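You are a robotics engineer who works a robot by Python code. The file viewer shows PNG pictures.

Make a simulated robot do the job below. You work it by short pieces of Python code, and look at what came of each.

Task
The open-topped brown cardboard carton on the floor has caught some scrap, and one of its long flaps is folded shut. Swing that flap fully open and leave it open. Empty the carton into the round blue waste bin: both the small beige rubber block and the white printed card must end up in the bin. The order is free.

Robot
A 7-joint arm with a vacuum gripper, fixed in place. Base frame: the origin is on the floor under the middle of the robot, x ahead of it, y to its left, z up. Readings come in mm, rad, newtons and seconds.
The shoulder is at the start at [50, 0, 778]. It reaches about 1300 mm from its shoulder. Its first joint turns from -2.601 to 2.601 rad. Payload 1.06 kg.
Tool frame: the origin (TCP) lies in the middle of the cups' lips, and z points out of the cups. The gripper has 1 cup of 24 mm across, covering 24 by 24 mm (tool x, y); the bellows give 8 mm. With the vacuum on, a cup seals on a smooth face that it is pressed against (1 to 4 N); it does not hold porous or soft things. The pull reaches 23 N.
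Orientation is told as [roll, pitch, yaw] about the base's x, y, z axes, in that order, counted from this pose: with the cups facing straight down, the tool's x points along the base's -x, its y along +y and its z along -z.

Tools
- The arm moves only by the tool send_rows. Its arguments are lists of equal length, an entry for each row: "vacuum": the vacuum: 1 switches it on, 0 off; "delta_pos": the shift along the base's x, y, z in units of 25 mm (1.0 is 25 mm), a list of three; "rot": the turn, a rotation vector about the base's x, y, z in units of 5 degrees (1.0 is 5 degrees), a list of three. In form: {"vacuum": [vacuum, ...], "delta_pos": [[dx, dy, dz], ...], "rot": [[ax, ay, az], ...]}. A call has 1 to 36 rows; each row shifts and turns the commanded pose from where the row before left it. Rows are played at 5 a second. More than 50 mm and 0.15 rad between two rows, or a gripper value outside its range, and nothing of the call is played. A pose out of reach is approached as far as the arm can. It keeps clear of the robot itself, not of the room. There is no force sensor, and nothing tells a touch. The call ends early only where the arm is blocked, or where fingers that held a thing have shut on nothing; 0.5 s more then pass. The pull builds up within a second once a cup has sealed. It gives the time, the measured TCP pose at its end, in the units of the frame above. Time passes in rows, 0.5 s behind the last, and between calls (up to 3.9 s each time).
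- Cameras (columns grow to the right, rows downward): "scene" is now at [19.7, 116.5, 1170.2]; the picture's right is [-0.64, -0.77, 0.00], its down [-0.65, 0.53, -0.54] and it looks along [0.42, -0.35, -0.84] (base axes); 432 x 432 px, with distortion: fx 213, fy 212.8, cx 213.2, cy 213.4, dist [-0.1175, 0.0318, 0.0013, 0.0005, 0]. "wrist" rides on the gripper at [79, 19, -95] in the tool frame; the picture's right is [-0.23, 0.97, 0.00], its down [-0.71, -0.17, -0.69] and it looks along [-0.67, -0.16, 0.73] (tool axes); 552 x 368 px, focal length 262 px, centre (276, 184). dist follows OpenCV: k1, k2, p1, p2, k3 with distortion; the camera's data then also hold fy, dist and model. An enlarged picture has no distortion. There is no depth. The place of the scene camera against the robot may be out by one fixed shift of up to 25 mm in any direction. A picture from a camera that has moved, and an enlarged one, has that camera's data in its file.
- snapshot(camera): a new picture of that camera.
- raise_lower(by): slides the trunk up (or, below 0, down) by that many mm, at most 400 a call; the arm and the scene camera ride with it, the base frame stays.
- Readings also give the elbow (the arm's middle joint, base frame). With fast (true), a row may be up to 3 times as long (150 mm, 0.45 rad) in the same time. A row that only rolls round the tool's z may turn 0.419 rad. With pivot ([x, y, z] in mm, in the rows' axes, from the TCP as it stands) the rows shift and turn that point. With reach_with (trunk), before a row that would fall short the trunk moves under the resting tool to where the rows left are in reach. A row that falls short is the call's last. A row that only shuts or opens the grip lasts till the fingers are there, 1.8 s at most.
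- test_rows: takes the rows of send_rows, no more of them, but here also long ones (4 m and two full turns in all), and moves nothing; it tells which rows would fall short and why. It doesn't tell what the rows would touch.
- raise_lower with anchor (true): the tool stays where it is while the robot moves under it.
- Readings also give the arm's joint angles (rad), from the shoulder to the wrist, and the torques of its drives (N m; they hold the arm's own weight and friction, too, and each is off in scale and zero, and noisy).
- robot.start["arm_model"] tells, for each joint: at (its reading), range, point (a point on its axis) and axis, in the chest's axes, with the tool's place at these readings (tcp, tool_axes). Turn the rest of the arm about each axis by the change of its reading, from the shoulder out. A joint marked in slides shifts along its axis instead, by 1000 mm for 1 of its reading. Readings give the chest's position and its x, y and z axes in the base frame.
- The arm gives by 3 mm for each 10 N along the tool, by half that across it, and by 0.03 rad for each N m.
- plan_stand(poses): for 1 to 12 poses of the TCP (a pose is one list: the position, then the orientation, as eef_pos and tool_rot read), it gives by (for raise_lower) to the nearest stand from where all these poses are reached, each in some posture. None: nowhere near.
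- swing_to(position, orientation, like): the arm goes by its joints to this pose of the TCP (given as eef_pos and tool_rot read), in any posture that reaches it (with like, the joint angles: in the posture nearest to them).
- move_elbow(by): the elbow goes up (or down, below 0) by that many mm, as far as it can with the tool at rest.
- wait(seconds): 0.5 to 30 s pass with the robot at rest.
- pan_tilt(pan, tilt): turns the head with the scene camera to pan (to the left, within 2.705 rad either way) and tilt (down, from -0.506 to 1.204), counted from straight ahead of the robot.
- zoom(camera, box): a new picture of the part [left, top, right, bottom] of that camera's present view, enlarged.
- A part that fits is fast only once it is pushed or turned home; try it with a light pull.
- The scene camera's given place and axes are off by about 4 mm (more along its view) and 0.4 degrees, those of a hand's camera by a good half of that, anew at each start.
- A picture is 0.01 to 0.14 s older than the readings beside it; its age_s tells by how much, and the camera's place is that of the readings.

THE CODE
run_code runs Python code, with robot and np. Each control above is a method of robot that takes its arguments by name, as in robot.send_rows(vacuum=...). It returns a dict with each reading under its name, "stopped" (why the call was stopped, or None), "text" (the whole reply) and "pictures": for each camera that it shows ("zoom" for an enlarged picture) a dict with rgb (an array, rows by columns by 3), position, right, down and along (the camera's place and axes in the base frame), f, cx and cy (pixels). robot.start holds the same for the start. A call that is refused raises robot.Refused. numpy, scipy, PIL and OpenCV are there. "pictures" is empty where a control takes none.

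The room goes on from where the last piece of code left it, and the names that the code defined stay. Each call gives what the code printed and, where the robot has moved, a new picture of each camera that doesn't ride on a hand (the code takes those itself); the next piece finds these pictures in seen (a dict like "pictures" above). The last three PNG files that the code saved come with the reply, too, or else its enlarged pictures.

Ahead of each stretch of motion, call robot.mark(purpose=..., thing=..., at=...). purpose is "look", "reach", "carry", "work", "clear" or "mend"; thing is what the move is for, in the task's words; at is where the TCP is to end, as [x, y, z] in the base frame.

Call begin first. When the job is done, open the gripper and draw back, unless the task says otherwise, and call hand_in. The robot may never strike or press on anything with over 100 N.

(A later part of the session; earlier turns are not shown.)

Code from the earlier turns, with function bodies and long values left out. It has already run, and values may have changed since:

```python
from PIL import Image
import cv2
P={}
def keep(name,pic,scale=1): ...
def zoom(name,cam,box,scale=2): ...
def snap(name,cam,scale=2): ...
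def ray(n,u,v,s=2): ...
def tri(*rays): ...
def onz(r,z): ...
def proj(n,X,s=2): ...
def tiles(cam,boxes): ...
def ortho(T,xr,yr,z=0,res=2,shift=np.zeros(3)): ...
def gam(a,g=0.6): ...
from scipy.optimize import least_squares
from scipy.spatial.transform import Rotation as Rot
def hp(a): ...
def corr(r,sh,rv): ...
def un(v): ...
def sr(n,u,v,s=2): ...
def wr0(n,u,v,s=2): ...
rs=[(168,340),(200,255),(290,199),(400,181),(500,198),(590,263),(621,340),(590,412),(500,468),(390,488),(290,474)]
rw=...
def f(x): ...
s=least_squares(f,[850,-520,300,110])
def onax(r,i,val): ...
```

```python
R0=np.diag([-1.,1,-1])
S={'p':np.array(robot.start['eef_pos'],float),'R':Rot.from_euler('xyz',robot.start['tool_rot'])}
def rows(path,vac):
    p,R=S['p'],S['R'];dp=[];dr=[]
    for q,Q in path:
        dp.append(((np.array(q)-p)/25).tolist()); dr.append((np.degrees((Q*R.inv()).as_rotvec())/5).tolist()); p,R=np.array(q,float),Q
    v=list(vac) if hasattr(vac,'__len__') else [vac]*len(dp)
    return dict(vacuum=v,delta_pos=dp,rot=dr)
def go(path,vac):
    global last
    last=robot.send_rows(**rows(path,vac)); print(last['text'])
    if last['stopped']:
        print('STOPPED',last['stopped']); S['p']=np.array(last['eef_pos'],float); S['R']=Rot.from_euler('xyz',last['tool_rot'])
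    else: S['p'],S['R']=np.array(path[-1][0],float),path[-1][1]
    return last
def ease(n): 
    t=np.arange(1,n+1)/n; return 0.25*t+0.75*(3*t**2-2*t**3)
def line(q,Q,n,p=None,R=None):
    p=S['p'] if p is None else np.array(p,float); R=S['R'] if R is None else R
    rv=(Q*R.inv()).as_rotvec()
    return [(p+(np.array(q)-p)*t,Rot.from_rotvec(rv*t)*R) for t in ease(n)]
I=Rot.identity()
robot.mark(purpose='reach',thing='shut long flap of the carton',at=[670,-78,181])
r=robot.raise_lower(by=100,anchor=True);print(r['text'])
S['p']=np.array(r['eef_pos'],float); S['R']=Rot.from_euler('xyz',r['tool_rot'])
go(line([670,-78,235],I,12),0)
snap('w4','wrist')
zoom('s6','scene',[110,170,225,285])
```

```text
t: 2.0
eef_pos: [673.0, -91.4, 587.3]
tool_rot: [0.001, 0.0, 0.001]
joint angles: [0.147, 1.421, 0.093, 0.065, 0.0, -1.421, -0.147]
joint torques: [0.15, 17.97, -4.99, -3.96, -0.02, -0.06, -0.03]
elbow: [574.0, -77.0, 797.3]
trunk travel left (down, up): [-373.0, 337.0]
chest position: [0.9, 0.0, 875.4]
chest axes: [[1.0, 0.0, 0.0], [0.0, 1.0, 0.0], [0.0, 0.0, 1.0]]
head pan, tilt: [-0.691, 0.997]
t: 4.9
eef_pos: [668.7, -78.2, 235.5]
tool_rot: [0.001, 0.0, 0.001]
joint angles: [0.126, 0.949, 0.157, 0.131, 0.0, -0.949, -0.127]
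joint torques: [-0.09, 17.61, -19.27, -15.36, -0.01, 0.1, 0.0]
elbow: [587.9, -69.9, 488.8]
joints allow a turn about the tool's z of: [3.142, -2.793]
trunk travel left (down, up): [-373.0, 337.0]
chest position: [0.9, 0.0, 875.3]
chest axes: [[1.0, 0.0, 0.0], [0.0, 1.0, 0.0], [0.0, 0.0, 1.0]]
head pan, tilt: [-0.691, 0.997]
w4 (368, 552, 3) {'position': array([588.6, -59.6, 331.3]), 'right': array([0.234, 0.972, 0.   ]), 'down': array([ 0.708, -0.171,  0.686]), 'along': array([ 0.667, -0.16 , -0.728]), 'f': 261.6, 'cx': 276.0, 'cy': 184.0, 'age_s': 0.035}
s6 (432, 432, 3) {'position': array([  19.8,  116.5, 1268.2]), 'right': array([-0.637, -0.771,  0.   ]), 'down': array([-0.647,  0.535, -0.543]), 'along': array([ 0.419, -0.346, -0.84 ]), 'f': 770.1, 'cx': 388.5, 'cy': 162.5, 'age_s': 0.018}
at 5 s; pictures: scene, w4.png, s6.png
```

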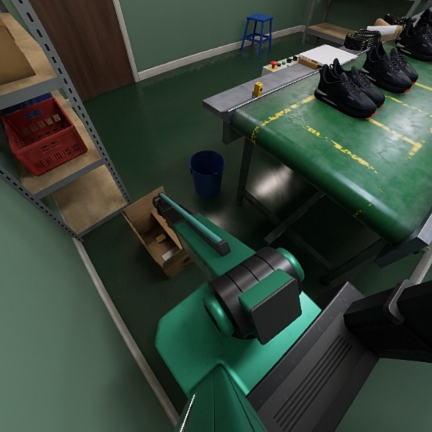

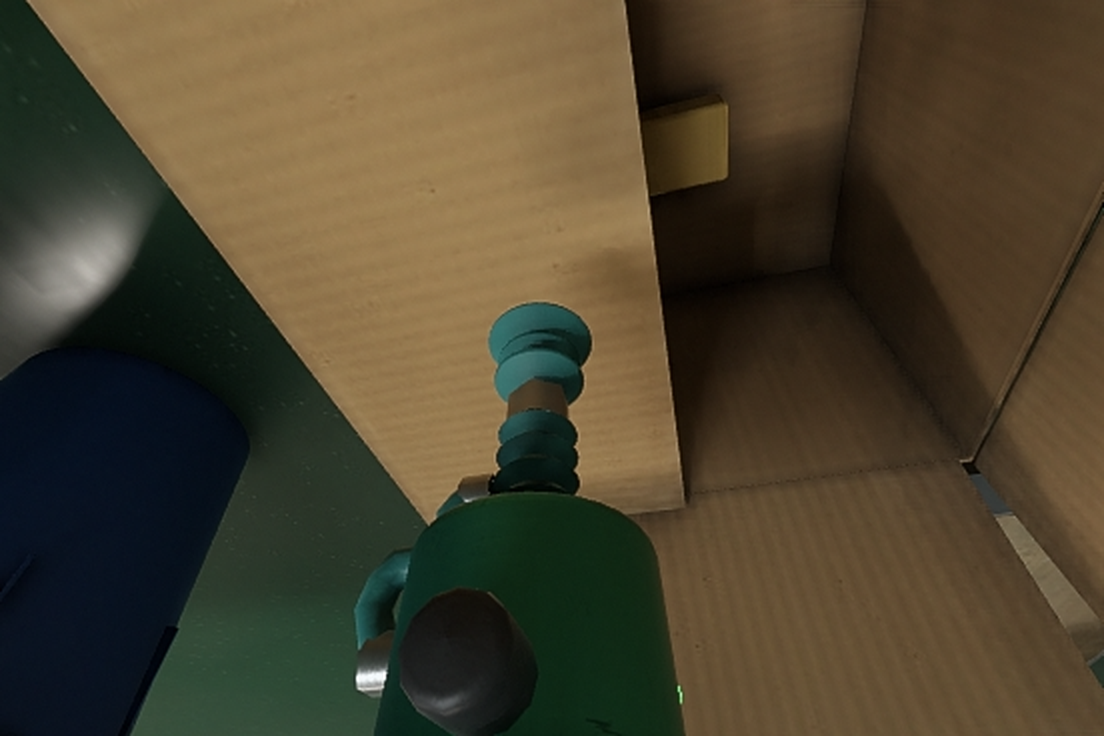

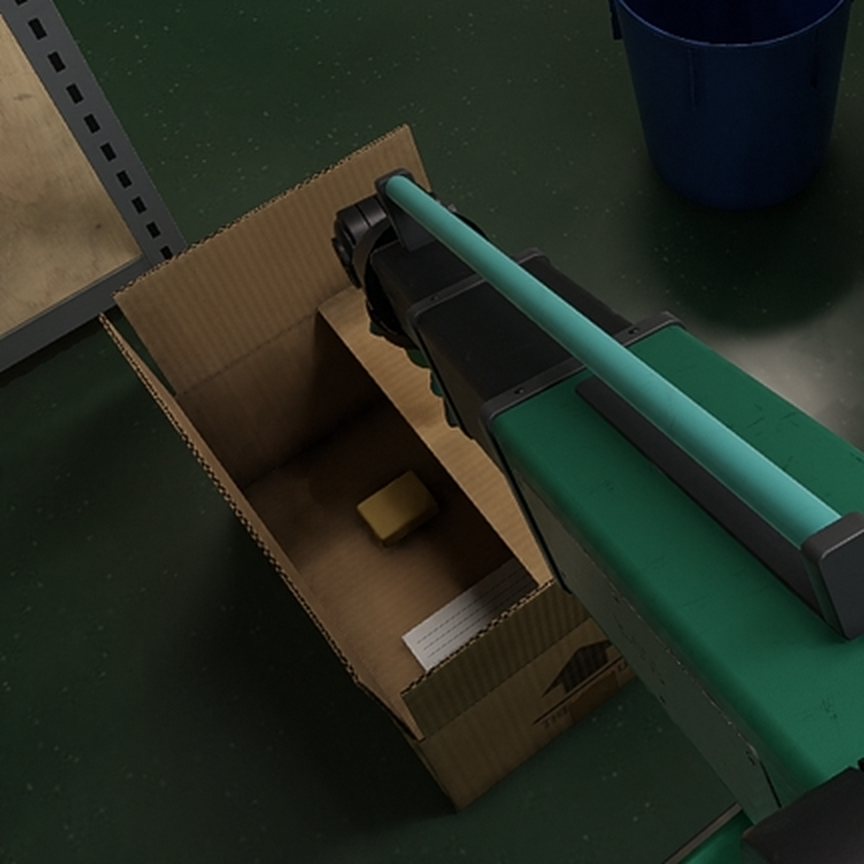

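```python
wr=wr0
print('free corner',tri(wr('w1',474,394),wr('w4',685,507)))
print('far left rim',tri(wr('w1',759,331),wr('w4',961,462)))
print('floor corner',tri(wr('w1',670,211),wr('w4',831,266)))
print('block corner',tri(wr('w1',529,75),wr('w4',728,180)))
def plane(n,a,b,fn=wr):
    o,d1=fn(n,*a);_,d2=fn(n,*b);nn=un(np.cross(d1,d2));return nn,nn@o
def lineat(p1,p2,x):
    return np.linalg.solve(np.array([p1[0],p2[0],[1,0,0]]),[p1[1],p2[1],x])
p1=plane('w1',(206,455),(58,0));p2=plane('w4',(27,0),(426,523))
print('hinge',lineat(p1,p2,650),lineat(p1,p2,830))
for z in range(170,194,3):
    a=ortho([P['w1']],(660,760),(-175,-90),z,0.5);b=ortho([P['w4']],(660,760),(-175,-90),z,0.5)
    def h2(a):
        g=cv2.cvtColor(a,cv2.COLOR_RGB2GRAY).astype(np.float32);return cv2.GaussianBlur(g,(0,0),2)-cv2.GaussianBlur(g,(0,0),10)
    res=cv2.matchTemplate(h2(a),h2(b)[8:-8,8:-8],cv2.TM_CCOEFF_NORMED);print(z,cv2.minMaxLoc(res)[1::2])
zoom('s7','scene',[185,60,385,260])
Image.fromarray(gam(P['s7']['rgb'])).resize((864,864),Image.LANCZOS).save('s7.png')
a=ortho([P['w1']],(600,860),(-200,-30),181,0.33);b=ortho([P['w4']],(600,860),(-200,-30),181,0.33)
Image.fromarray(np.hstack([a,b])).save('o.png')
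```

```text
free corner (array([833.801, -47.419, 183.67 ]), [0.4, 0.4])
far left rim (array([838.962,  88.547, 174.831]), [1.0, 1.0])
floor corner (array([834.597,  89.079,   4.766]), [0.2, 0.2])
block corner (array([741.125,  12.196,  26.121]), [0.2, 0.2])
hinge [ 650.    -182.202  184.627] [ 830.    -183.706  183.197]
170 (0.05774110555648804, (16, 3))
173 (0.10435913503170013, (0, 0))
176 (0.14913690090179443, (16, 12))
179 (0.2217721939086914, (4, 9))
182 (0.2605142295360565, (6, 6))
185 (0.28241172432899475, (8, 3))
188 (0.26887547969818115, (10, 0))
191 (0.19273866713047028, (2, 11))
s7 (432, 432, 3) {'position': array([  19.8,  116.5, 1268.2]), 'right': array([-0.637, -0.771,  0.   ]), 'down': array([-0.647,  0.535, -0.543]), 'along': array([ 0.419, -0.346, -0.84 ]), 'f': 414.4, 'cx': 58.7, 'cy': 334.5, 'age_s': 0.018}
at 5 s; pictures: s7.png, o.png
```

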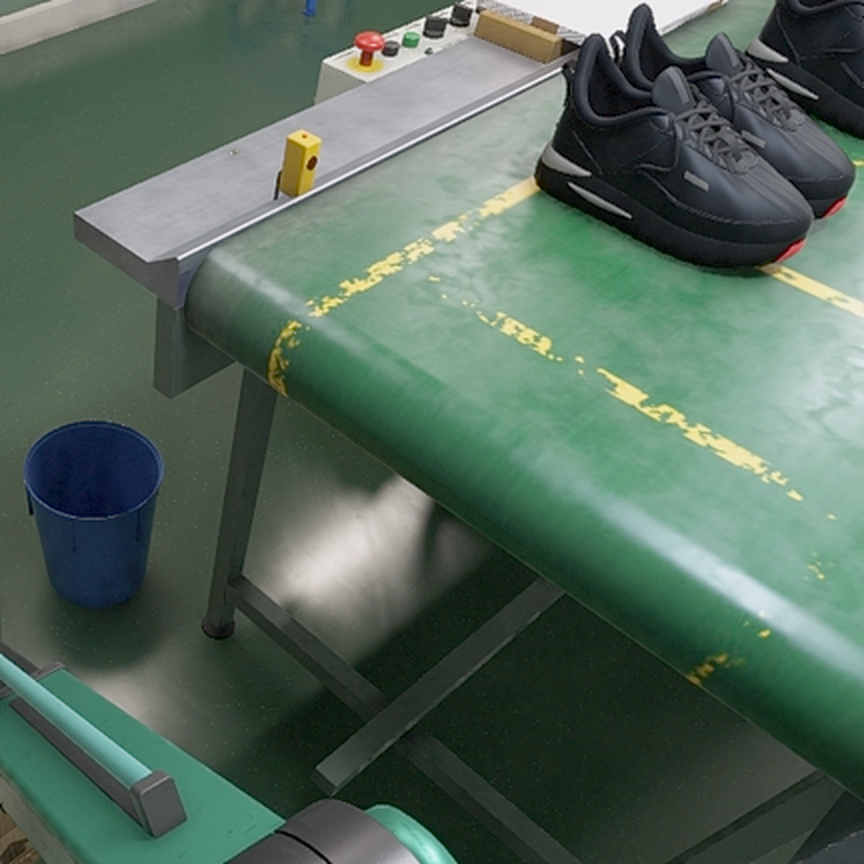

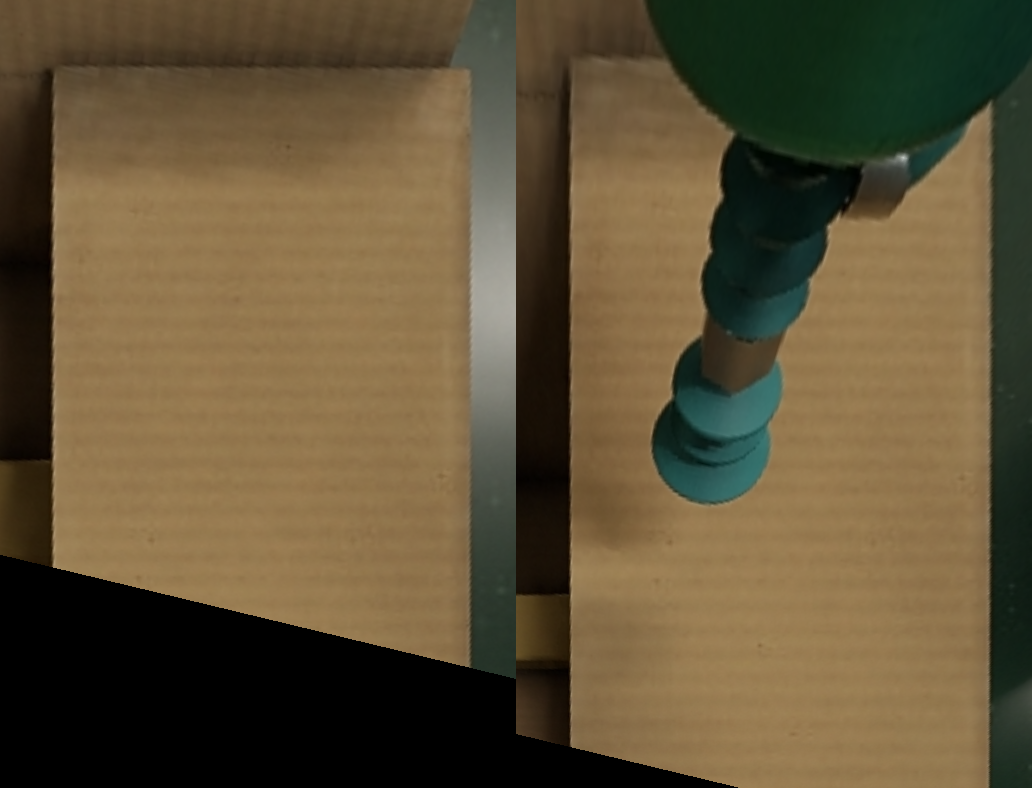

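```python
for k,a,b in [('frame bottom',(176,411),(170,398)),('top',(186,243),(178,259)),('ledge',(72,204),(75,212))]:
    print(k,tri(sr('s5',*a),sr('s7',*b)))
robot.mark(purpose='reach',thing='shut long flap of the carton',at=[670,-78,179.5])
path=[([670,-78,z],I) for z in (222,205,193,186,182,179.5,179.5)]
go(path,[0,0,0,0,1,1,1])
snap('w5','wrist')
zoom('w5z','wrist',[200,120,350,260])
```

```text
frame bottom (array([ 599.408, -440.997,  632.913]), [0.2, 0.2])
top (array([ 597.748, -437.917,  805.22 ]), [0.1, 0.1])
ledge (array([ 773.085, -443.619,  776.597]), [0.6, 0.6])
t: 6.3
eef_pos: [669.7, -78.2, 182.3]
tool_rot: [0.001, 0.0, 0.001]
joint angles: [0.126, 0.894, 0.173, 0.148, 0.0, -0.894, -0.127]
joint torques: [1.4, 3.06, -3.84, 2.76, -0.25, 0.57, -0.07]
elbow: [593.8, -68.6, 437.0]
joints allow a turn about the tool's z of: [3.142, -2.793]
trunk travel left (down, up): [-373.0, 337.0]
chest position: [0.6, 0.1, 875.4]
chest axes: [[1.0, 0.0002, 0.0003], [-0.0002, 1.0, -0.0001], [-0.0003, 0.0001, 1.0]]
head pan, tilt: [-0.691, 0.997]
w5 (368, 552, 3) {'position': array([589.9, -60.6, 275. ]), 'right': array([0.235, 0.972, 0.001]), 'down': array([ 0.708, -0.172,  0.685]), 'along': array([ 0.666, -0.16 , -0.728]), 'f': 261.6, 'cx': 276.0, 'cy': 184.0, 'age_s': 0.025}
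w5z (368, 552, 3) {'position': array([589.9, -60.6, 275. ]), 'right': array([0.235, 0.972, 0.001]), 'down': array([ 0.708, -0.172,  0.685]), 'along': array([ 0.666, -0.16 , -0.728]), 'f': 687.5, 'cx': 278.6, 'cy': 168.2, 'age_s': 0.025}
at 6 s; pictures: scene, w5.png, w5z.png
```

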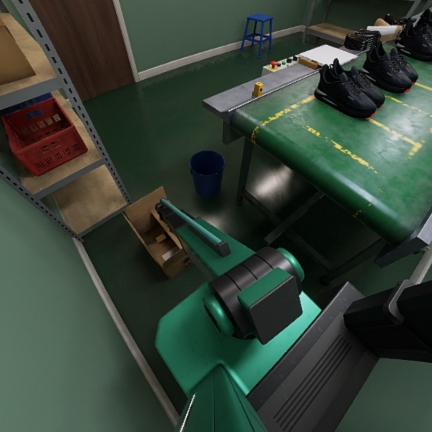

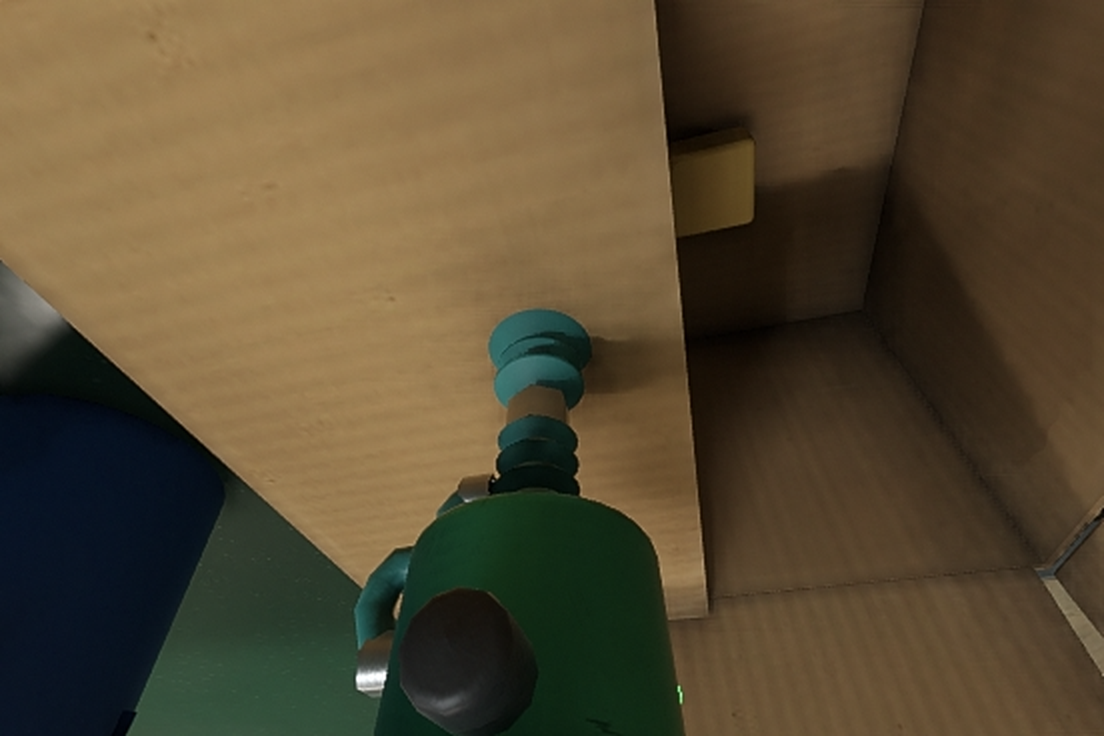

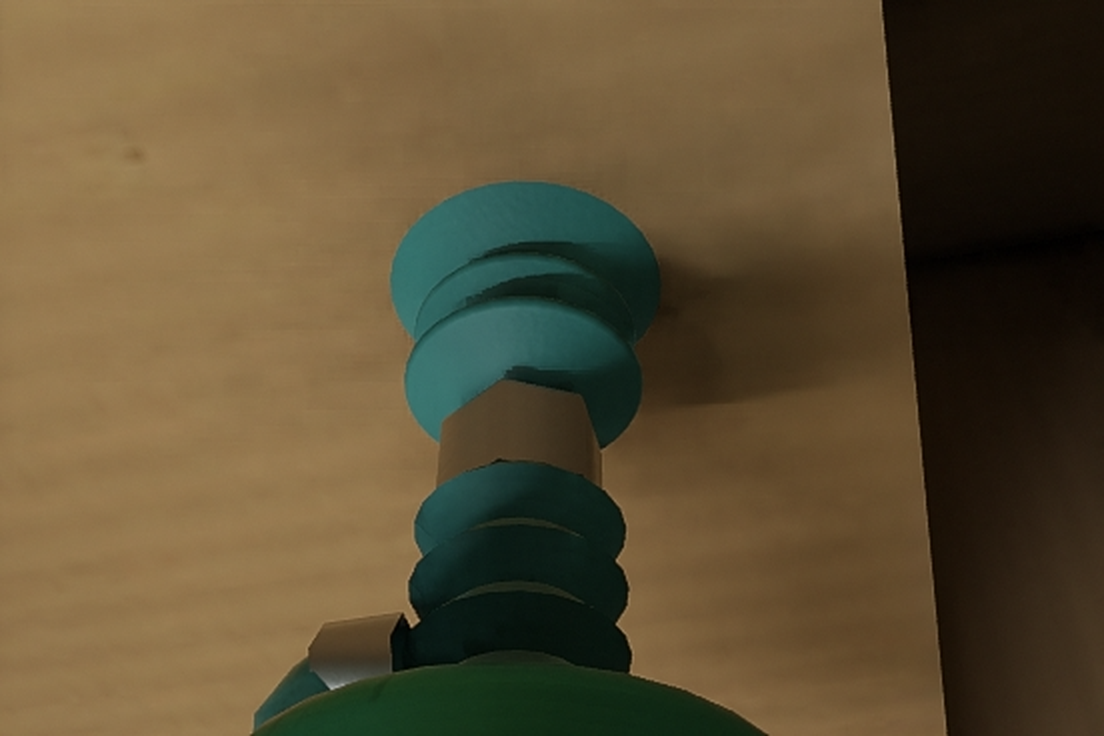

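```python
r=robot.snapshot(camera='wrist');print({k:v for k,v in r.items() if k!='pictures'}, r['pictures']['wrist']['position'])
print(last.keys())
print('free corner',tri(wr('w1',474,394),wr('w4',685,507),wr('w5',707,616)), onax(wr('w5',707,616),0,833.8))
H=np.array([670,-181.0,180.0]); c0=np.array([670,-78,181.0])
def arc(a):
    Q=Rot.from_euler('x',a,degrees=True); return H+Q.apply(c0-H),Q
print(robot.test_rows(**rows([arc(a) for a in range(5,146,5)],1))['text'])
```

```text
{'stopped': None, 'text': 'taken', 'taken': ''} [589.9 -60.6 275. ]
dict_keys(['stopped', 'text', 't', 'eef_pos', 'tool_rot', 'joint angles', 'joint torques', 'elbow', "joints allow a turn about the tool's z of", 'trunk travel left (down, up)', 'chest position', 'chest axes', 'head pan, tilt', 'pictures'])
free corner (array([834.587, -48.052, 182.448]), [1.1, 0.7, 1.5]) [833.8   -49.463 182.181]
would fall short: row 10, 11, 12, 13, 14, 15, 16, 17, 18, 19, 20, 21, 22, 23, 24, 25, 26, 27, 28, 29 (row 10: the arm would meet the robot's body; short by 4.0 mm and 0.035 rad; no clear posture reaches the last pose from here; with reach_with the robot looks for a place from which the rows are in reach)
at 6 s; pictures: scene
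```

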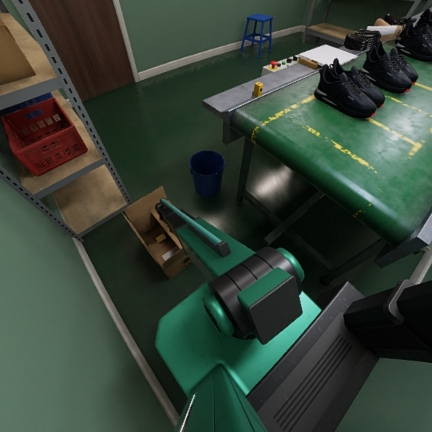

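```python
def Rz(a): return Rot.from_euler('z',a,degrees=True)
def Rx(a): return Rot.from_euler('x',a,degrees=True)
def Ry(a): return Rot.from_euler('y',a,degrees=True)
for yaw in (-150,-120,-90,-60,-30,-15,0,15,30,60,90,120,150):
    path=[(arc(0)[0],Rz(yaw))]+[(arc(a)[0],arc(a)[1]*Rz(yaw)) for a in range(5,121,5)]
    t=robot.test_rows(**rows(path,1))['text']; print(yaw,t[t.find('('):][:150])
for q in ([670,-300,300],[670,-400,300],[869,-520,350],[600,-25,5],[719,-16,25]):
    print(q,robot.test_rows(**rows([(q,I)],1))['text'])
```

```text
-150 (row 11: the arm would meet the robot's body; short by 4.0 mm and 0.035 rad; no clear posture reaches the last pose from here; with reach_with the rob
-120 (row 11: the arm would meet the robot's body; short by 4.0 mm and 0.035 rad; no clear posture reaches the last pose from here; with reach_with the rob
-90 (row 12: the arm would meet the robot's body; short by 12.0 mm and 0.122 rad; no clear posture reaches the last pose from here; with reach_with the ro
-60 (row 12: the arm would meet the robot's body; short by 12.0 mm and 0.122 rad; no clear posture reaches the last pose from here; with reach_with the ro
-30 (row 12: the arm would meet the robot's body; short by 11.0 mm and 0.122 rad; no clear posture reaches the last pose from here; with reach_with the ro
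-15 (row 11: the arm would meet the robot's body; short by 3.0 mm and 0.035 rad; no clear posture reaches the last pose from here; with reach_with the rob
0 (row 11: the arm would meet the robot's body; short by 3.0 mm and 0.035 rad; no clear posture reaches the last pose from here; with reach_with the rob
15 (row 11: the arm would meet the robot's body; short by 3.0 mm and 0.035 rad; no clear posture reaches the last pose from here; with reach_with the rob
30 (row 12: the arm would meet the robot's body; short by 11.0 mm and 0.122 rad; no clear posture reaches the last pose from here; with reach_with the ro
60 (row 11: the arm would meet the robot's body; short by 3.0 mm and 0.035 rad; no clear posture reaches the last pose from here; with reach_with the rob
90 (row 11: the arm would meet the robot's body; short by 4.0 mm and 0.035 rad; no clear posture reaches the last pose from here; with reach_with the rob
120 (row 11: the arm would meet the robot's body; short by 4.0 mm and 0.035 rad; no clear posture reaches the last pose from here; with reach_with the rob
150 (row 5: joint 7 at its end (1 is at the shoulder); short by 5.0 mm and 0.052 rad; no clear posture reaches the last pose from here; with reach_with th
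[670, -300, 300] every row is in reach
[670, -400, 300] every row is in reach
[869, -520, 350] every row is in reach
[600, -25, 5] would fall short: row 1 (row 1: the arm would meet the robot's body; short by 174.0 mm and 0.0 rad; the last pose is in reach with the trunk moved by -200.0 mm; with reach_with the robot looks for a place from which the rows are in reach)
[719, -16, 25] would fall short: row 1 (row 1: the arm would meet the robot's body; short by 126.0 mm and 0.0 rad; the last pose is in reach with the trunk moved by -100.0 mm; with reach_with the robot looks for a place from which the rows are in reach)
at 6 s; pictures: scene
```

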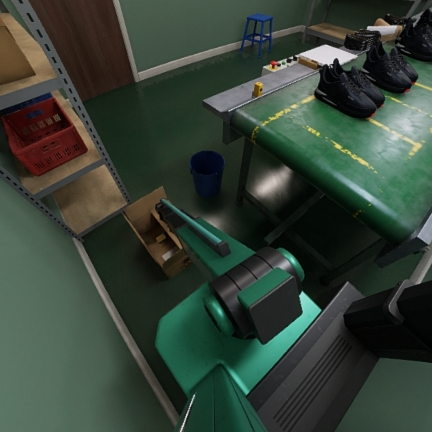

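```python
import re
r=robot.wait(seconds=0.5);print(r['text'])
sh=np.array([51,0,875.4])
for az in (10,5,0,-3,-6,-10,-15,-20,-25,-30,-35):
    pit=np.arange(28,46,0.5)
    path=[(sh+850*np.array([np.cos(np.radians(p))*np.cos(np.radians(az)),np.cos(np.radians(p))*np.sin(np.radians(az)),-np.sin(np.radians(p))])-[0,0,193],I) for p in pit]
    t=robot.test_rows(**rows(path,1))['text']; m=re.search(r'\(row (\d+)',t); print(az,pit[int(m.group(1))-1] if m else None,t[t.find('('):][:80])
```

```text
t: 6.8
eef_pos: [669.8, -78.3, 182.1]
tool_rot: [0.001, 0.0, 0.001]
joint angles: [0.126, 0.894, 0.173, 0.148, 0.0, -0.894, -0.127]
joint torques: [1.42, 3.17, -4.04, 1.98, -0.19, 0.44, -0.04]
elbow: [593.8, -68.6, 437.0]
trunk travel left (down, up): [-373.0, 337.0]
chest position: [0.7, 0.1, 875.3]
chest axes: [[1.0, 0.0002, 0.0003], [-0.0002, 1.0, -0.0001], [-0.0003, 0.0001, 1.0]]
head pan, tilt: [-0.691, 0.997]
10 40.0 (row 25: the arm would meet the robot's body; short by 6.0 mm and 0.0 rad; the l
5 41.0 (row 27: the arm would meet the robot's body; short by 4.0 mm and 0.0 rad; the l
0 42.0 (row 29: the arm would meet the robot's body; short by 4.0 mm and 0.0 rad; the l
-3 41.5 (row 28: the arm would meet the robot's body; short by 5.0 mm and 0.0 rad; the l
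-6 41.0 (row 27: the arm would meet the robot's body; short by 7.0 mm and 0.0 rad; the l
-10 40.0 (row 25: the arm would meet the robot's body; short by 7.0 mm and 0.0 rad; the l
-15 39.0 (row 23: the arm would meet the robot's body; short by 10.0 mm and 0.0 rad; the 
-20 37.5 (row 20: the arm would meet the robot's body; short by 9.0 mm and 0.0 rad; the l
-25 36.0 (row 17: the arm would meet the robot's body; short by 9.0 mm and 0.0 rad; the l
-30 34.0 (row 13: the arm would meet the robot's body; short by 6.0 mm and 0.0 rad; the l
-35 32.0 (row 9: the arm would meet the robot's body; short by 4.0 mm and 0.0 rad; the la
at 7 s; pictures: scene
```

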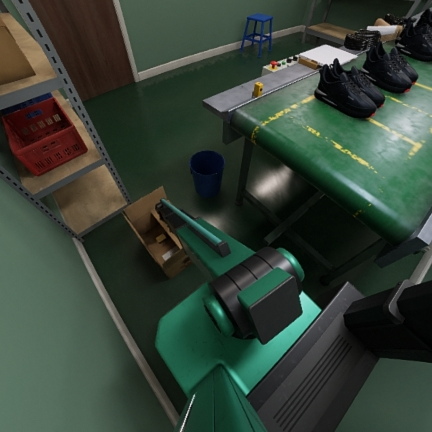

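```python
zoom('s8','scene',[145,185,205,245])
Image.fromarray(gam(P['s8']['rgb'],0.45)).resize((864,864),Image.LANCZOS).save('s8.png')
Image.fromarray(gam(P['s3']['rgb'],0.45)).resize((864,864),Image.LANCZOS).save('s3g.png')
zoom('s9','scene',[145,230,205,290])
Image.fromarray(gam(P['s9']['rgb'],0.55)).resize((864,864),Image.LANCZOS).save('s9.png')
```

```text
s8 (432, 432, 3) {'position': array([  19.5,  116.5, 1268.2]), 'right': array([-0.637, -0.771, -0.   ]), 'down': array([-0.647,  0.535, -0.543]), 'along': array([ 0.419, -0.346, -0.84 ]), 'f': 1508.0, 'cx': 490.2, 'cy': 204.7, 'age_s': 0.021}
s9 (432, 432, 3) {'position': array([  19.5,  116.5, 1268.2]), 'right': array([-0.637, -0.771, -0.   ]), 'down': array([-0.647,  0.535, -0.543]), 'along': array([ 0.419, -0.346, -0.84 ]), 'f': 1483.9, 'cx': 488.7, 'cy': -116.1, 'age_s': 0.021}
at 7 s; pictures: s8.png, s3g.png, s9.png
```

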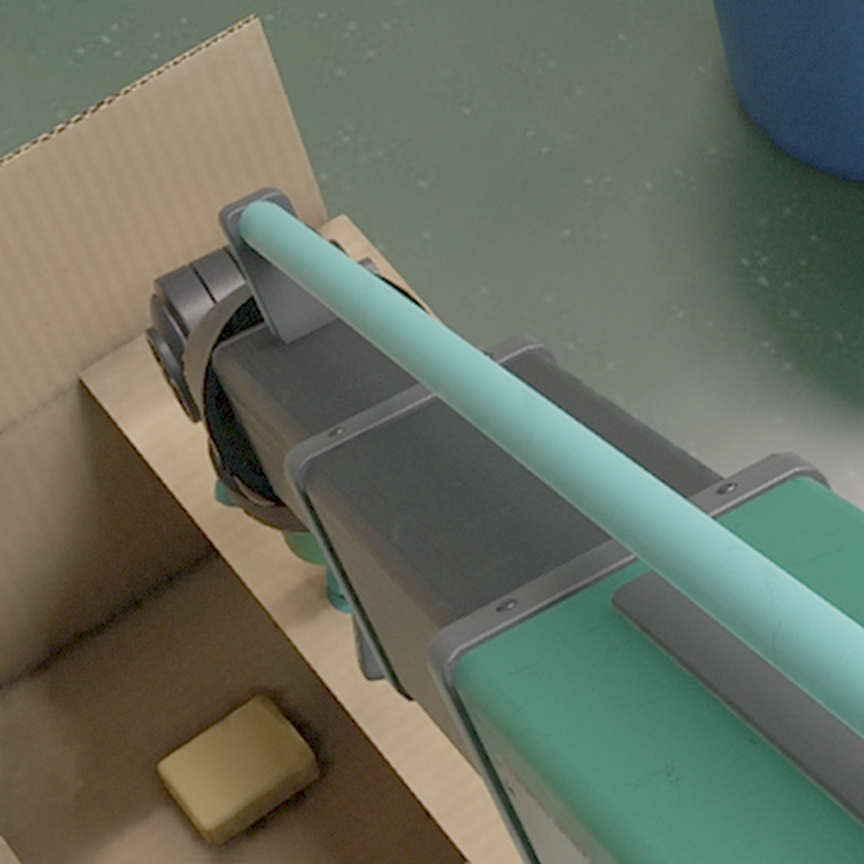

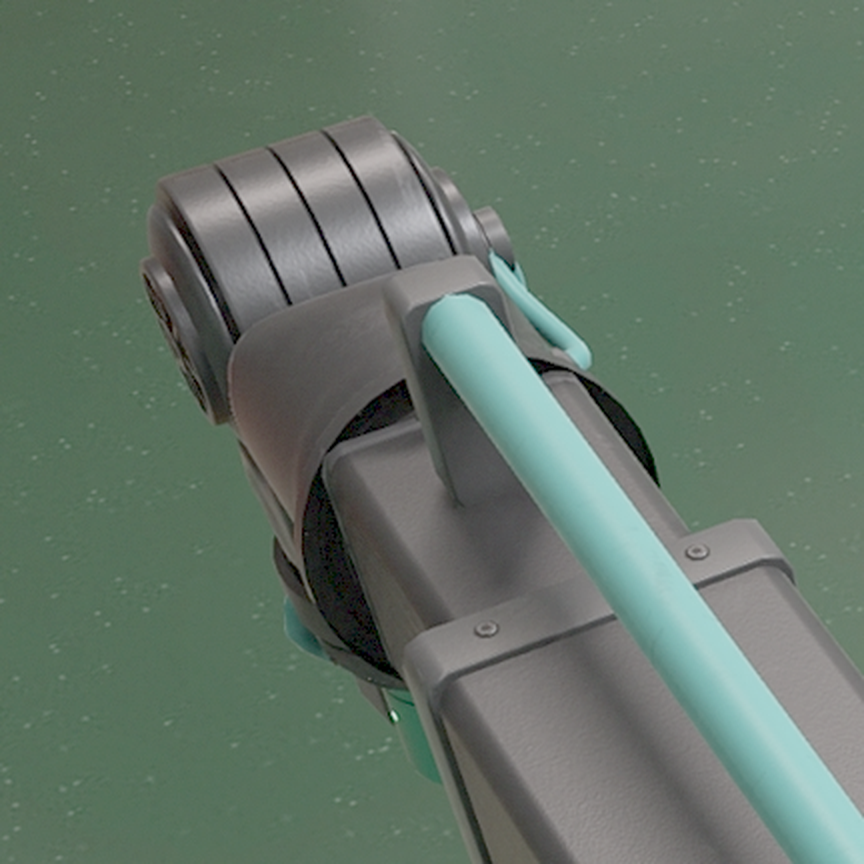

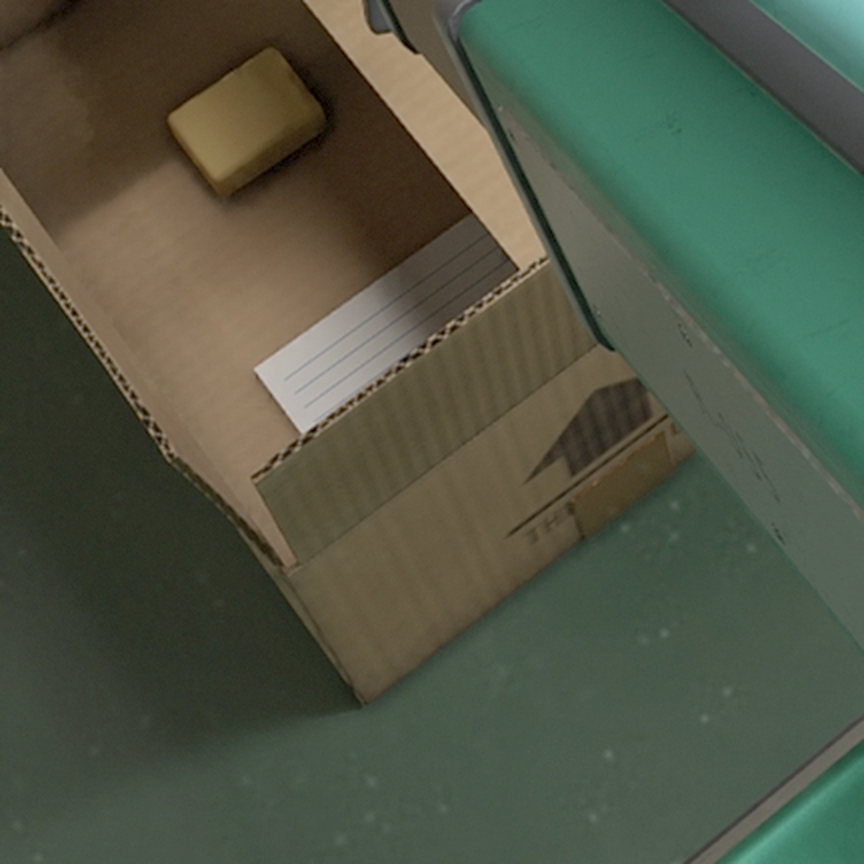

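```python
def bframe(q,zs):
    az=-q[0];p=q[1]-np.pi/2
    a=np.array([np.cos(p)*np.cos(az),np.cos(p)*np.sin(az),np.sin(p)]);l=np.array([-np.sin(az),np.cos(az),0]);u=np.cross(a,l)
    L=480+1000*(q[2]+q[3]); return np.array([50.7,0,zs])+a*L,a,l,u
def bc(r,F,s):
    W,a,l,u=F;o,d=r;X=o+d*((W-a*s-o)@a)/(d@a);return np.array([(X-W)@l,(X-W)@u]).round(1)
F=bframe([0.126,0.894,0.173,0.148],875.3)
for s in (90,100,110): print('housing',s,[bc(sr('s8',*p),F,s) for p in [(215,345),(203,400),(225,470),(272,503),(255,297),(420,303)]])
for s in (230,245,260,275,290): print('collar1',s,[bc(sr('s8',*p),F,s) for p in [(295,462),(555,352),(408,700)]])
F0=bframe(robot.start['arm_model']['at'],778.2)
for s in (90,100,110): print('housing0',s,[bc(sr('s3',*p),F0,s) for p in [(326,448),(578,372),(302,540),(335,632),(398,680),(405,380),(657,470)]])
print('near flap tip',tri(sr('s1',401,699),sr('s4',303,704),sr('s9',252,480)),onz(sr('s9',252,480),318),onz(sr('s9',252,480),314),onz(sr('s9',545,260),316))
print('near hinge',onax(sr('s9',298,570),0,462),onz(sr('s9',364,705),0))
print('card',[onz(sr('s9',*p),5) for p in [(253,370),(471,212),(301,433),(285,381),(295,394),(305,408)]])
```

```text
housing 90 [array([23.2, 26.9]), array([34.6, 11.9]), array([ 38.4, -13.2]), array([ 29.4, -30.9]), array([ 4.6, 35.6]), array([-44.2,   8.7])]
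housing 100 [array([24. , 29.6]), array([35.3, 14.7]), array([ 39.1, -10. ]), array([ 30.2, -27.6]), array([ 5.6, 38.2]), array([-42.7,  11.6])]
housing 110 [array([24.9, 32.3]), array([36.1, 17.6]), array([39.8, -6.9]), array([ 31. , -24.4]), array([ 6.7, 40.8]), array([-41.1,  14.5])]
collar1 230 [array([29.7, 23. ]), array([-52.9,  17.1]), array([ 30.8, -59.6])]
collar1 245 [array([31.1, 27.8]), array([-50. ,  21.9]), array([ 32.2, -53.3])]
collar1 260 [array([32.5, 32.6]), array([-47.2,  26.8]), array([ 33.5, -47.1])]
collar1 275 [array([33.9, 37.3]), array([-44.3,  31.7]), array([ 34.9, -40.8])]
collar1 290 [array([35.3, 42.1]), array([-41.5,  36.6]), array([ 36.3, -34.6])]
housing0 90 [array([23.7, 21. ]), array([-35.1,  18.8]), array([35.5,  1.9]), array([ 35.9, -23.1]), array([ 26. , -41.2]), array([ 2.6, 30.2]), array([-47.6, -11.4])]
housing0 100 [array([25.1, 27.7]), array([-32.6,  25.5]), array([36.8,  8.9]), array([ 37.1, -15.7]), array([ 27.5, -33.4]), array([ 4.5, 36.7]), array([-44.8,  -4.1])]
housing0 110 [array([26.6, 34.4]), array([-30.1,  32.2]), array([38.1, 15.9]), array([38.4, -8.2]), array([ 28.9, -25.7]), array([ 6.3, 43.2]), array([-42.1,   3.1])]
near flap tip (array([443.122,  84.302, 316.151]), [0.8, 0.4, 0.4]) [442.388  84.796 318.   ] [444.098  84.68  314.   ] [445.141 -36.22  316.   ]
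near hinge [462.     86.197 176.743] [463.737  92.114   0.   ]
card [array([619.472,  47.844,   5.   ]), array([620.383, -71.725,   5.   ]), array([580.604,  47.322,   5.   ]), array([605.809,  39.583,   5.   ]), array([597.735,  39.462,   5.   ]), array([589.305,  39.597,   5.   ])]
at 7 s; pictures: none, as the robot has not moved
```

```python
H=np.array([670,-181.0,179.5]); c0=np.array([670,-78.2,181.0])
robot.mark(purpose='work',thing='shut long flap of the carton',at=arc(84)[0].round(0).tolist())
go([arc(a) for a in (2,5,10,15)],1)
snap('w6','wrist')
zoom('w6z','wrist',[200,120,350,260])
```

```text
t: 8.1
eef_pos: [669.9, -82.7, 208.3]
tool_rot: [0.258, 0.0, 0.0]
joint angles: [0.208, 0.922, 0.171, 0.145, 0.304, -0.997, -0.386]
joint torques: [-3.54, 4.58, -8.34, -1.69, -0.09, 0.11, -0.08]
elbow: [592.4, -113.8, 454.5]
joints allow a turn about the tool's z of: [3.316, -2.618]
trunk travel left (down, up): [-373.0, 337.0]
chest position: [0.8, 0.0, 875.3]
chest axes: [[1.0, 0.0, 0.0001], [0.0, 1.0, -0.0001], [-0.0001, 0.0001, 1.0]]
head pan, tilt: [-0.691, 0.997]
w6 (368, 552, 3) {'position': array([591. , -87.5, 304.4]), 'right': array([0.234, 0.939, 0.25 ]), 'down': array([ 0.707, -0.342,  0.62 ]), 'along': array([ 0.668,  0.032, -0.744]), 'f': 261.6, 'cx': 276.0, 'cy': 184.0, 'age_s': 0.016}
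w6z (368, 552, 3) {'position': array([591. , -87.5, 304.4]), 'right': array([0.234, 0.939, 0.25 ]), 'down': array([ 0.707, -0.342,  0.62 ]), 'along': array([ 0.668,  0.032, -0.744]), 'f': 687.5, 'cx': 278.6, 'cy': 168.2, 'age_s': 0.016}
at 8 s; pictures: scene, w6.png, w6z.png
```

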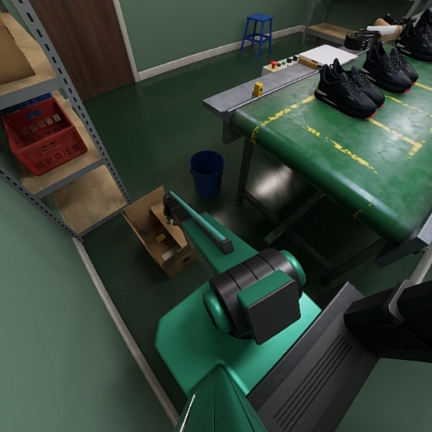

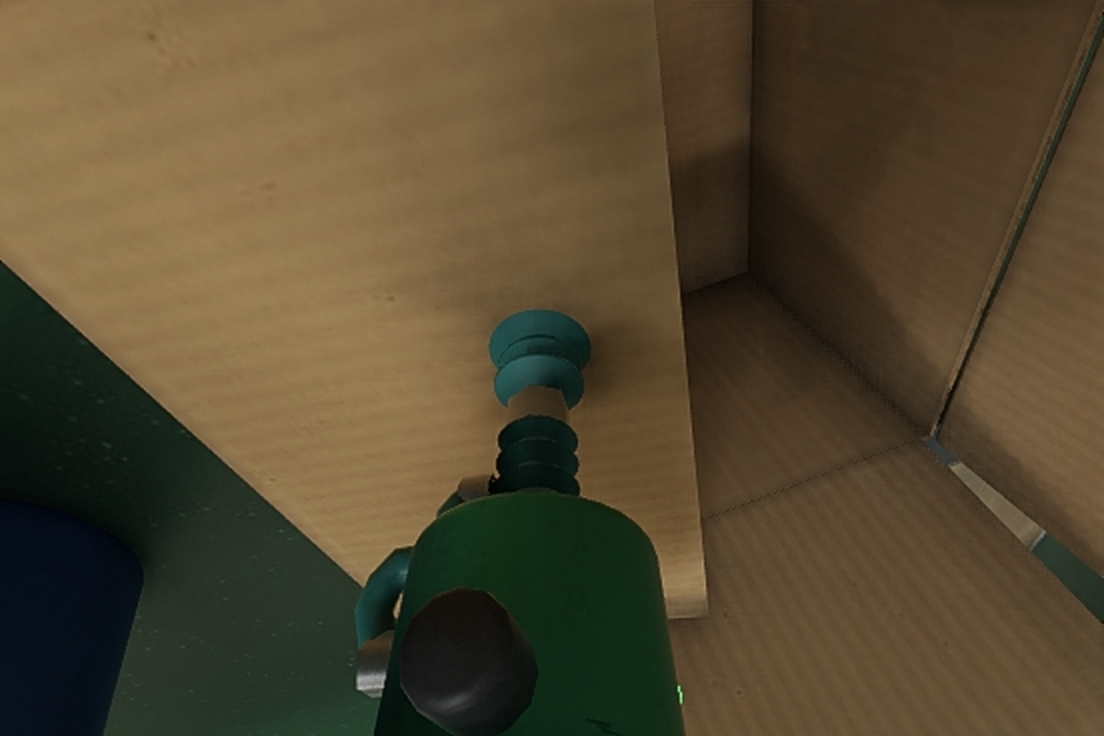

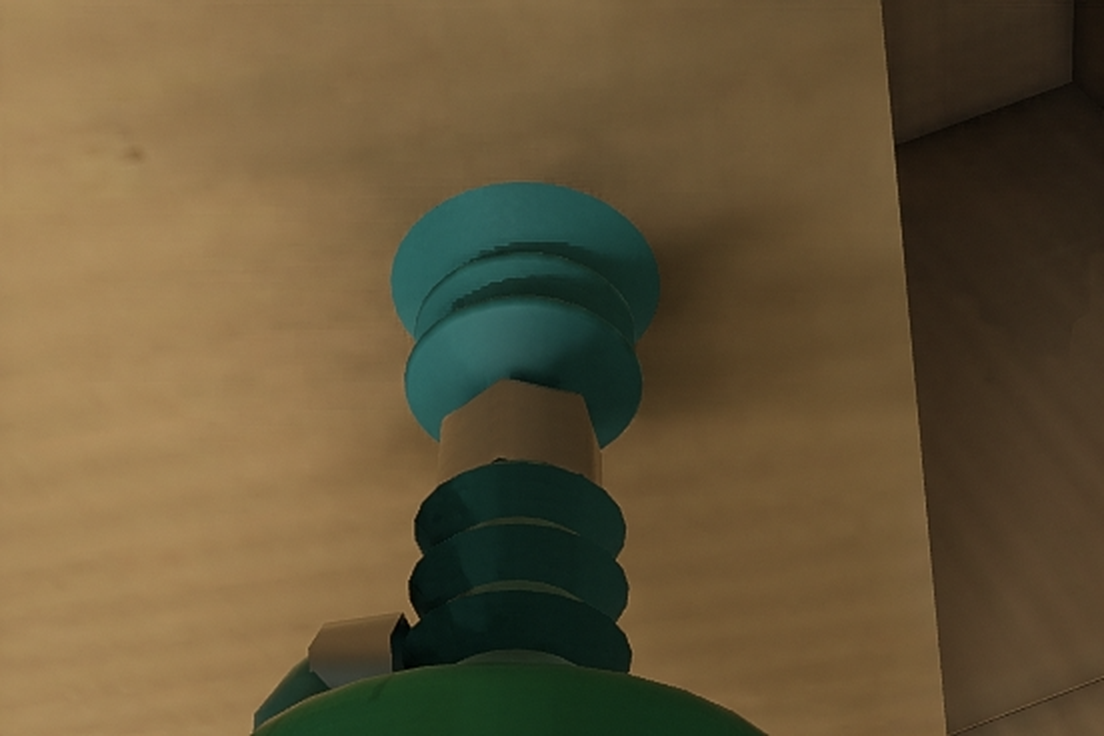

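```python
print('floor corner',onz(wr('w6',748,272),4.8),'rim',onax(wr('w6',923,438),0,839))
r=robot.raise_lower(by=-165,anchor=True);print(r['text'])
S['p']=np.array(r['eef_pos'],float); S['R']=Rot.from_euler('xyz',r['tool_rot'])
print(robot.test_rows(**rows([arc(a) for a in list(range(20,80,5))+list(range(80,95,1))],1))['text'])
snap('w7','wrist')
```

```text
floor corner [834.72  87.84   4.8 ] rim [839.     87.731 174.161]
t: 11.1
eef_pos: [669.9, -82.6, 208.7]
tool_rot: [0.26, 0.0, 0.0]
joint angles: [0.208, 1.103, 0.127, 0.103, 0.276, -1.171, -0.326]
joint torques: [-4.43, 3.48, -6.11, -1.99, 0.09, 0.08, -0.02]
elbow: [583.1, -112.3, 439.1]
trunk travel left (down, up): [-208.0, 502.0]
chest position: [-1.1, -0.8, 714.6]
chest axes: [[1.0, 0.0, 0.0001], [0.0, 1.0, 0.0], [-0.0001, 0.0, 1.0]]
head pan, tilt: [-0.691, 0.997]
every row is in reach
w7 (368, 552, 3) {'position': array([591. , -87.5, 304.9]), 'right': array([0.234, 0.939, 0.251]), 'down': array([ 0.707, -0.342,  0.619]), 'along': array([ 0.667,  0.032, -0.744]), 'f': 261.6, 'cx': 276.0, 'cy': 184.0, 'age_s': 0.027}
at 11 s; pictures: scene, w7.png
```

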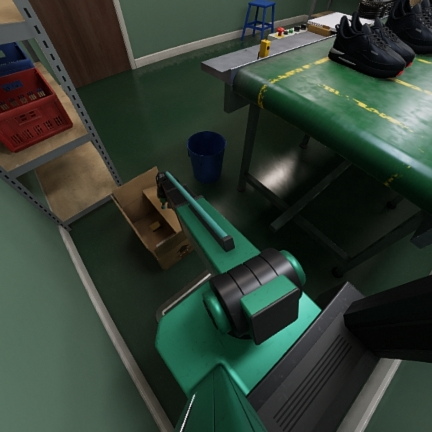

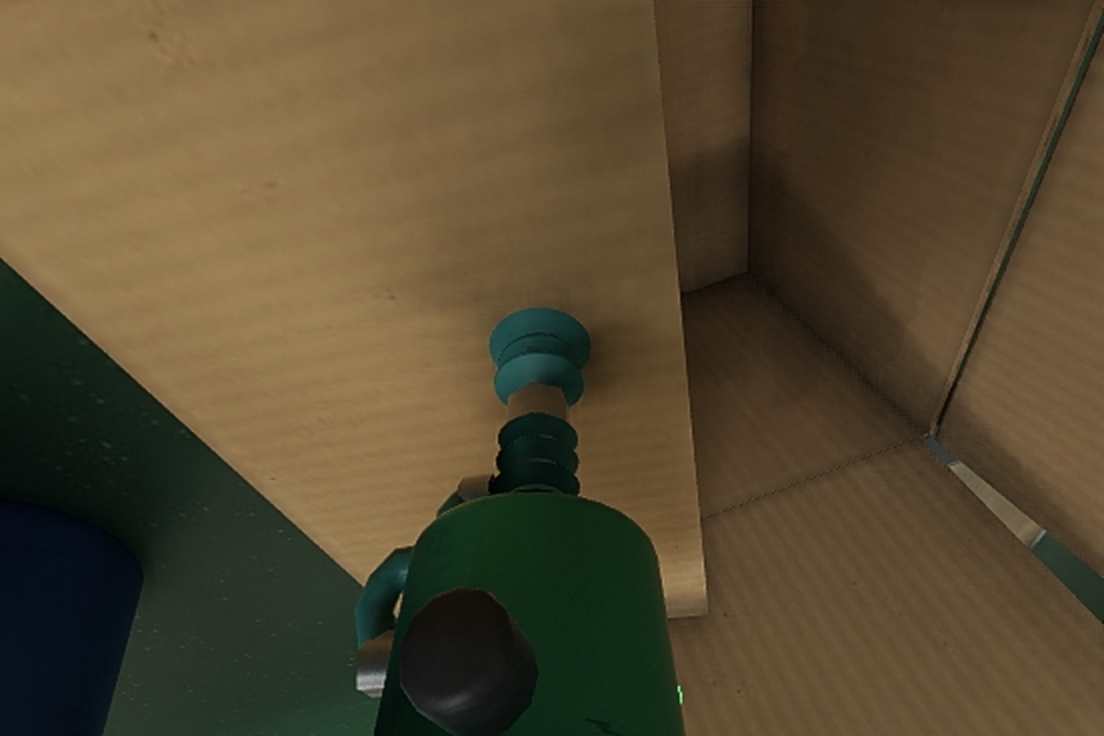

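```python
A=list(range(20,80,10))+list(range(80,130,2))
t=robot.test_rows(**rows([arc(a) for a in A],1))['text'];print(t);m=re.search(r'\(row (\d+)',t);print(A[int(m.group(1))-1] if m else None)
SH=np.array([49.5,-0.5,714.6])
def boom(p,Q):
    z=Q.apply([0,0,-1]);W=np.array(p)-193*z;a=un(W-SH)
    return W,a,np.degrees(np.arccos(a@z)),np.degrees(np.arcsin(-a[2])),np.degrees(np.arctan2(a[1],a[0])),np.linalg.norm(W-SH)
for a in (15,60,80,85,90,95,100,110): print(a,boom(*arc(a)))
for a in (85,88,90,93,96,100): print(a,robot.test_rows(**rows([arc(50),arc(a)],1))['text'])
```

```text
would fall short: row 11, 12, 13, 14, 15, 16, 17, 18, 19, 20, 21, 22, 23, 24, 25, 26, 27, 28, 29, 30, 31 (row 11: the arm would meet the robot's body; short by 6.0 mm and 0.07 rad; no clear posture reaches the last pose from here; with reach_with the robot looks for a place from which the rows are in reach)
88
15 (array([ 670.   , -132.043,  393.979]), array([ 0.873, -0.185, -0.451]), np.float64(67.17941589456011), np.float64(26.81567794054825), np.float64(-11.969232701660017), np.float64(710.7190449331201))
60 (array([ 670.   , -298.042,  365.777]), array([ 0.804, -0.386, -0.452]), np.float64(96.1958865295619), np.float64(26.880382128723227), np.float64(-25.618633140680238), np.float64(771.5106317589198))
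80 (array([ 670.   , -354.694,  314.513]), array([ 0.758, -0.433, -0.489]), np.float64(109.94562302277247), np.float64(29.24769807698313), np.float64(-29.718607342071962), np.float64(818.867177584446))
85 (array([ 670.   , -365.8  ,  298.861]), array([ 0.746, -0.439, -0.5  ]), np.float64(113.21007437952939), np.float64(30.001272827512285), np.float64(-30.486138527343265), np.float64(831.446794302912))
90 (array([ 670. , -375.5,  282.3]), array([ 0.735, -0.444, -0.512]), np.float64(116.37554053103311), np.float64(30.806118113834543), np.float64(-31.146722917448116), np.float64(844.1140562743875))
95 (array([ 670.   , -383.719,  264.957]), array([ 0.724, -0.447, -0.525]), np.float64(119.42749695815952), np.float64(31.655538798254767), np.float64(-31.699389622486827), np.float64(856.770812967594))
100 (array([ 670.   , -390.396,  246.964]), array([ 0.714, -0.449, -0.538]), np.float64(122.35085290643639), np.float64(32.54293385711935), np.float64(-32.143529056892056), np.float64(869.3232948260212))
110 (array([ 670.   , -398.93 ,  209.577]), array([ 0.694, -0.446, -0.565]), np.float64(127.74607896694145), np.float64(34.40584741330679), np.float64(-32.70496696750317), np.float64(893.7641555649059))
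85 every row is in reach
88 would fall short: row 2 (row 2: the arm would meet the robot's body; short by 6.0 mm and 0.052 rad; the last pose is in reach with the trunk moved by 50.0 mm; with reach_with the robot looks for a place from which the rows are in reach)
90 would fall short: row 2 (row 2: the arm would meet the robot's body; short by 9.0 mm and 0.087 rad; no clear posture reaches the last pose from here; it does with the tool turned by [-0.262, 0.0, 0.0] rad about the base axes; with reach_with the robot looks for a place from which the rows are in reach)
93 would fall short: row 2 (row 2: the arm would meet the robot's body; short by 14.0 mm and 0.14 rad; no clear posture reaches the last pose from here; it does with the tool turned by [-0.262, 0.0, 0.0] rad about the base axes; with reach_with the robot looks for a place from which the rows are in reach)
96 would fall short: row 2 (row 2: the arm would meet the robot's body; short by 19.0 mm and 0.192 rad; no clear posture reaches the last pose from here; it does with the tool turned by [-0.262, 0.0, 0.0] rad about the base axes; with reach_with the robot looks for a place from which the rows are in reach)
100 would fall short: row 2 (row 2: the arm would meet the robot's body; short by 26.0 mm and 0.244 rad; no clear posture reaches the last pose from here; it does with the tool turned by [-0.524, 0.0, 0.0] rad about the base axes; with reach_with the robot looks for a place from which the rows are in reach)
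at 11 s; pictures: scene
```

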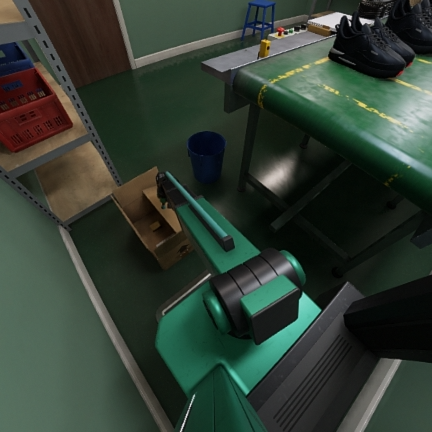

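```python
go([arc(15+67*t) for t in ease(14)],1)
snap('w8','wrist')
zoom('s10','scene',[105,150,230,275])
```

```text
t: 14.2
eef_pos: [670.4, -168.1, 284.1]
tool_rot: [1.439, -0.003, 0.004]
joint angles: [0.525, 1.056, 0.183, 0.161, 1.173, -1.95, -0.632]
joint torques: [-14.06, 10.68, -19.92, -16.26, 0.05, 0.53, -0.04]
elbow: [596.2, -316.3, 359.0]
joints allow a turn about the tool's z of: [0.0, -2.269]
trunk travel left (down, up): [-208.0, 502.0]
chest position: [-1.2, -0.8, 714.6]
chest axes: [[1.0, -0.0002, 0.0004], [0.0002, 1.0, 0.0], [-0.0004, 0.0, 1.0]]
head pan, tilt: [-0.691, 0.997]
w8 (368, 552, 3) {'position': array([ 589.5, -259.9,  314.3]), 'right': array([0.23 , 0.129, 0.965]), 'down': array([ 0.711, -0.7  , -0.076]), 'along': array([ 0.665,  0.703, -0.253]), 'f': 261.6, 'cx': 276.0, 'cy': 184.0, 'age_s': 0.028}
s10 (432, 432, 3) {'position': array([  19.4,  116.4, 1107.1]), 'right': array([-0.637, -0.771, -0.   ]), 'down': array([-0.647,  0.535, -0.543]), 'along': array([ 0.419, -0.346, -0.84 ]), 'f': 706.4, 'cx': 374.9, 'cy': 219.6, 'age_s': 0.045}
at 14 s; pictures: scene, w8.png, s10.png
```

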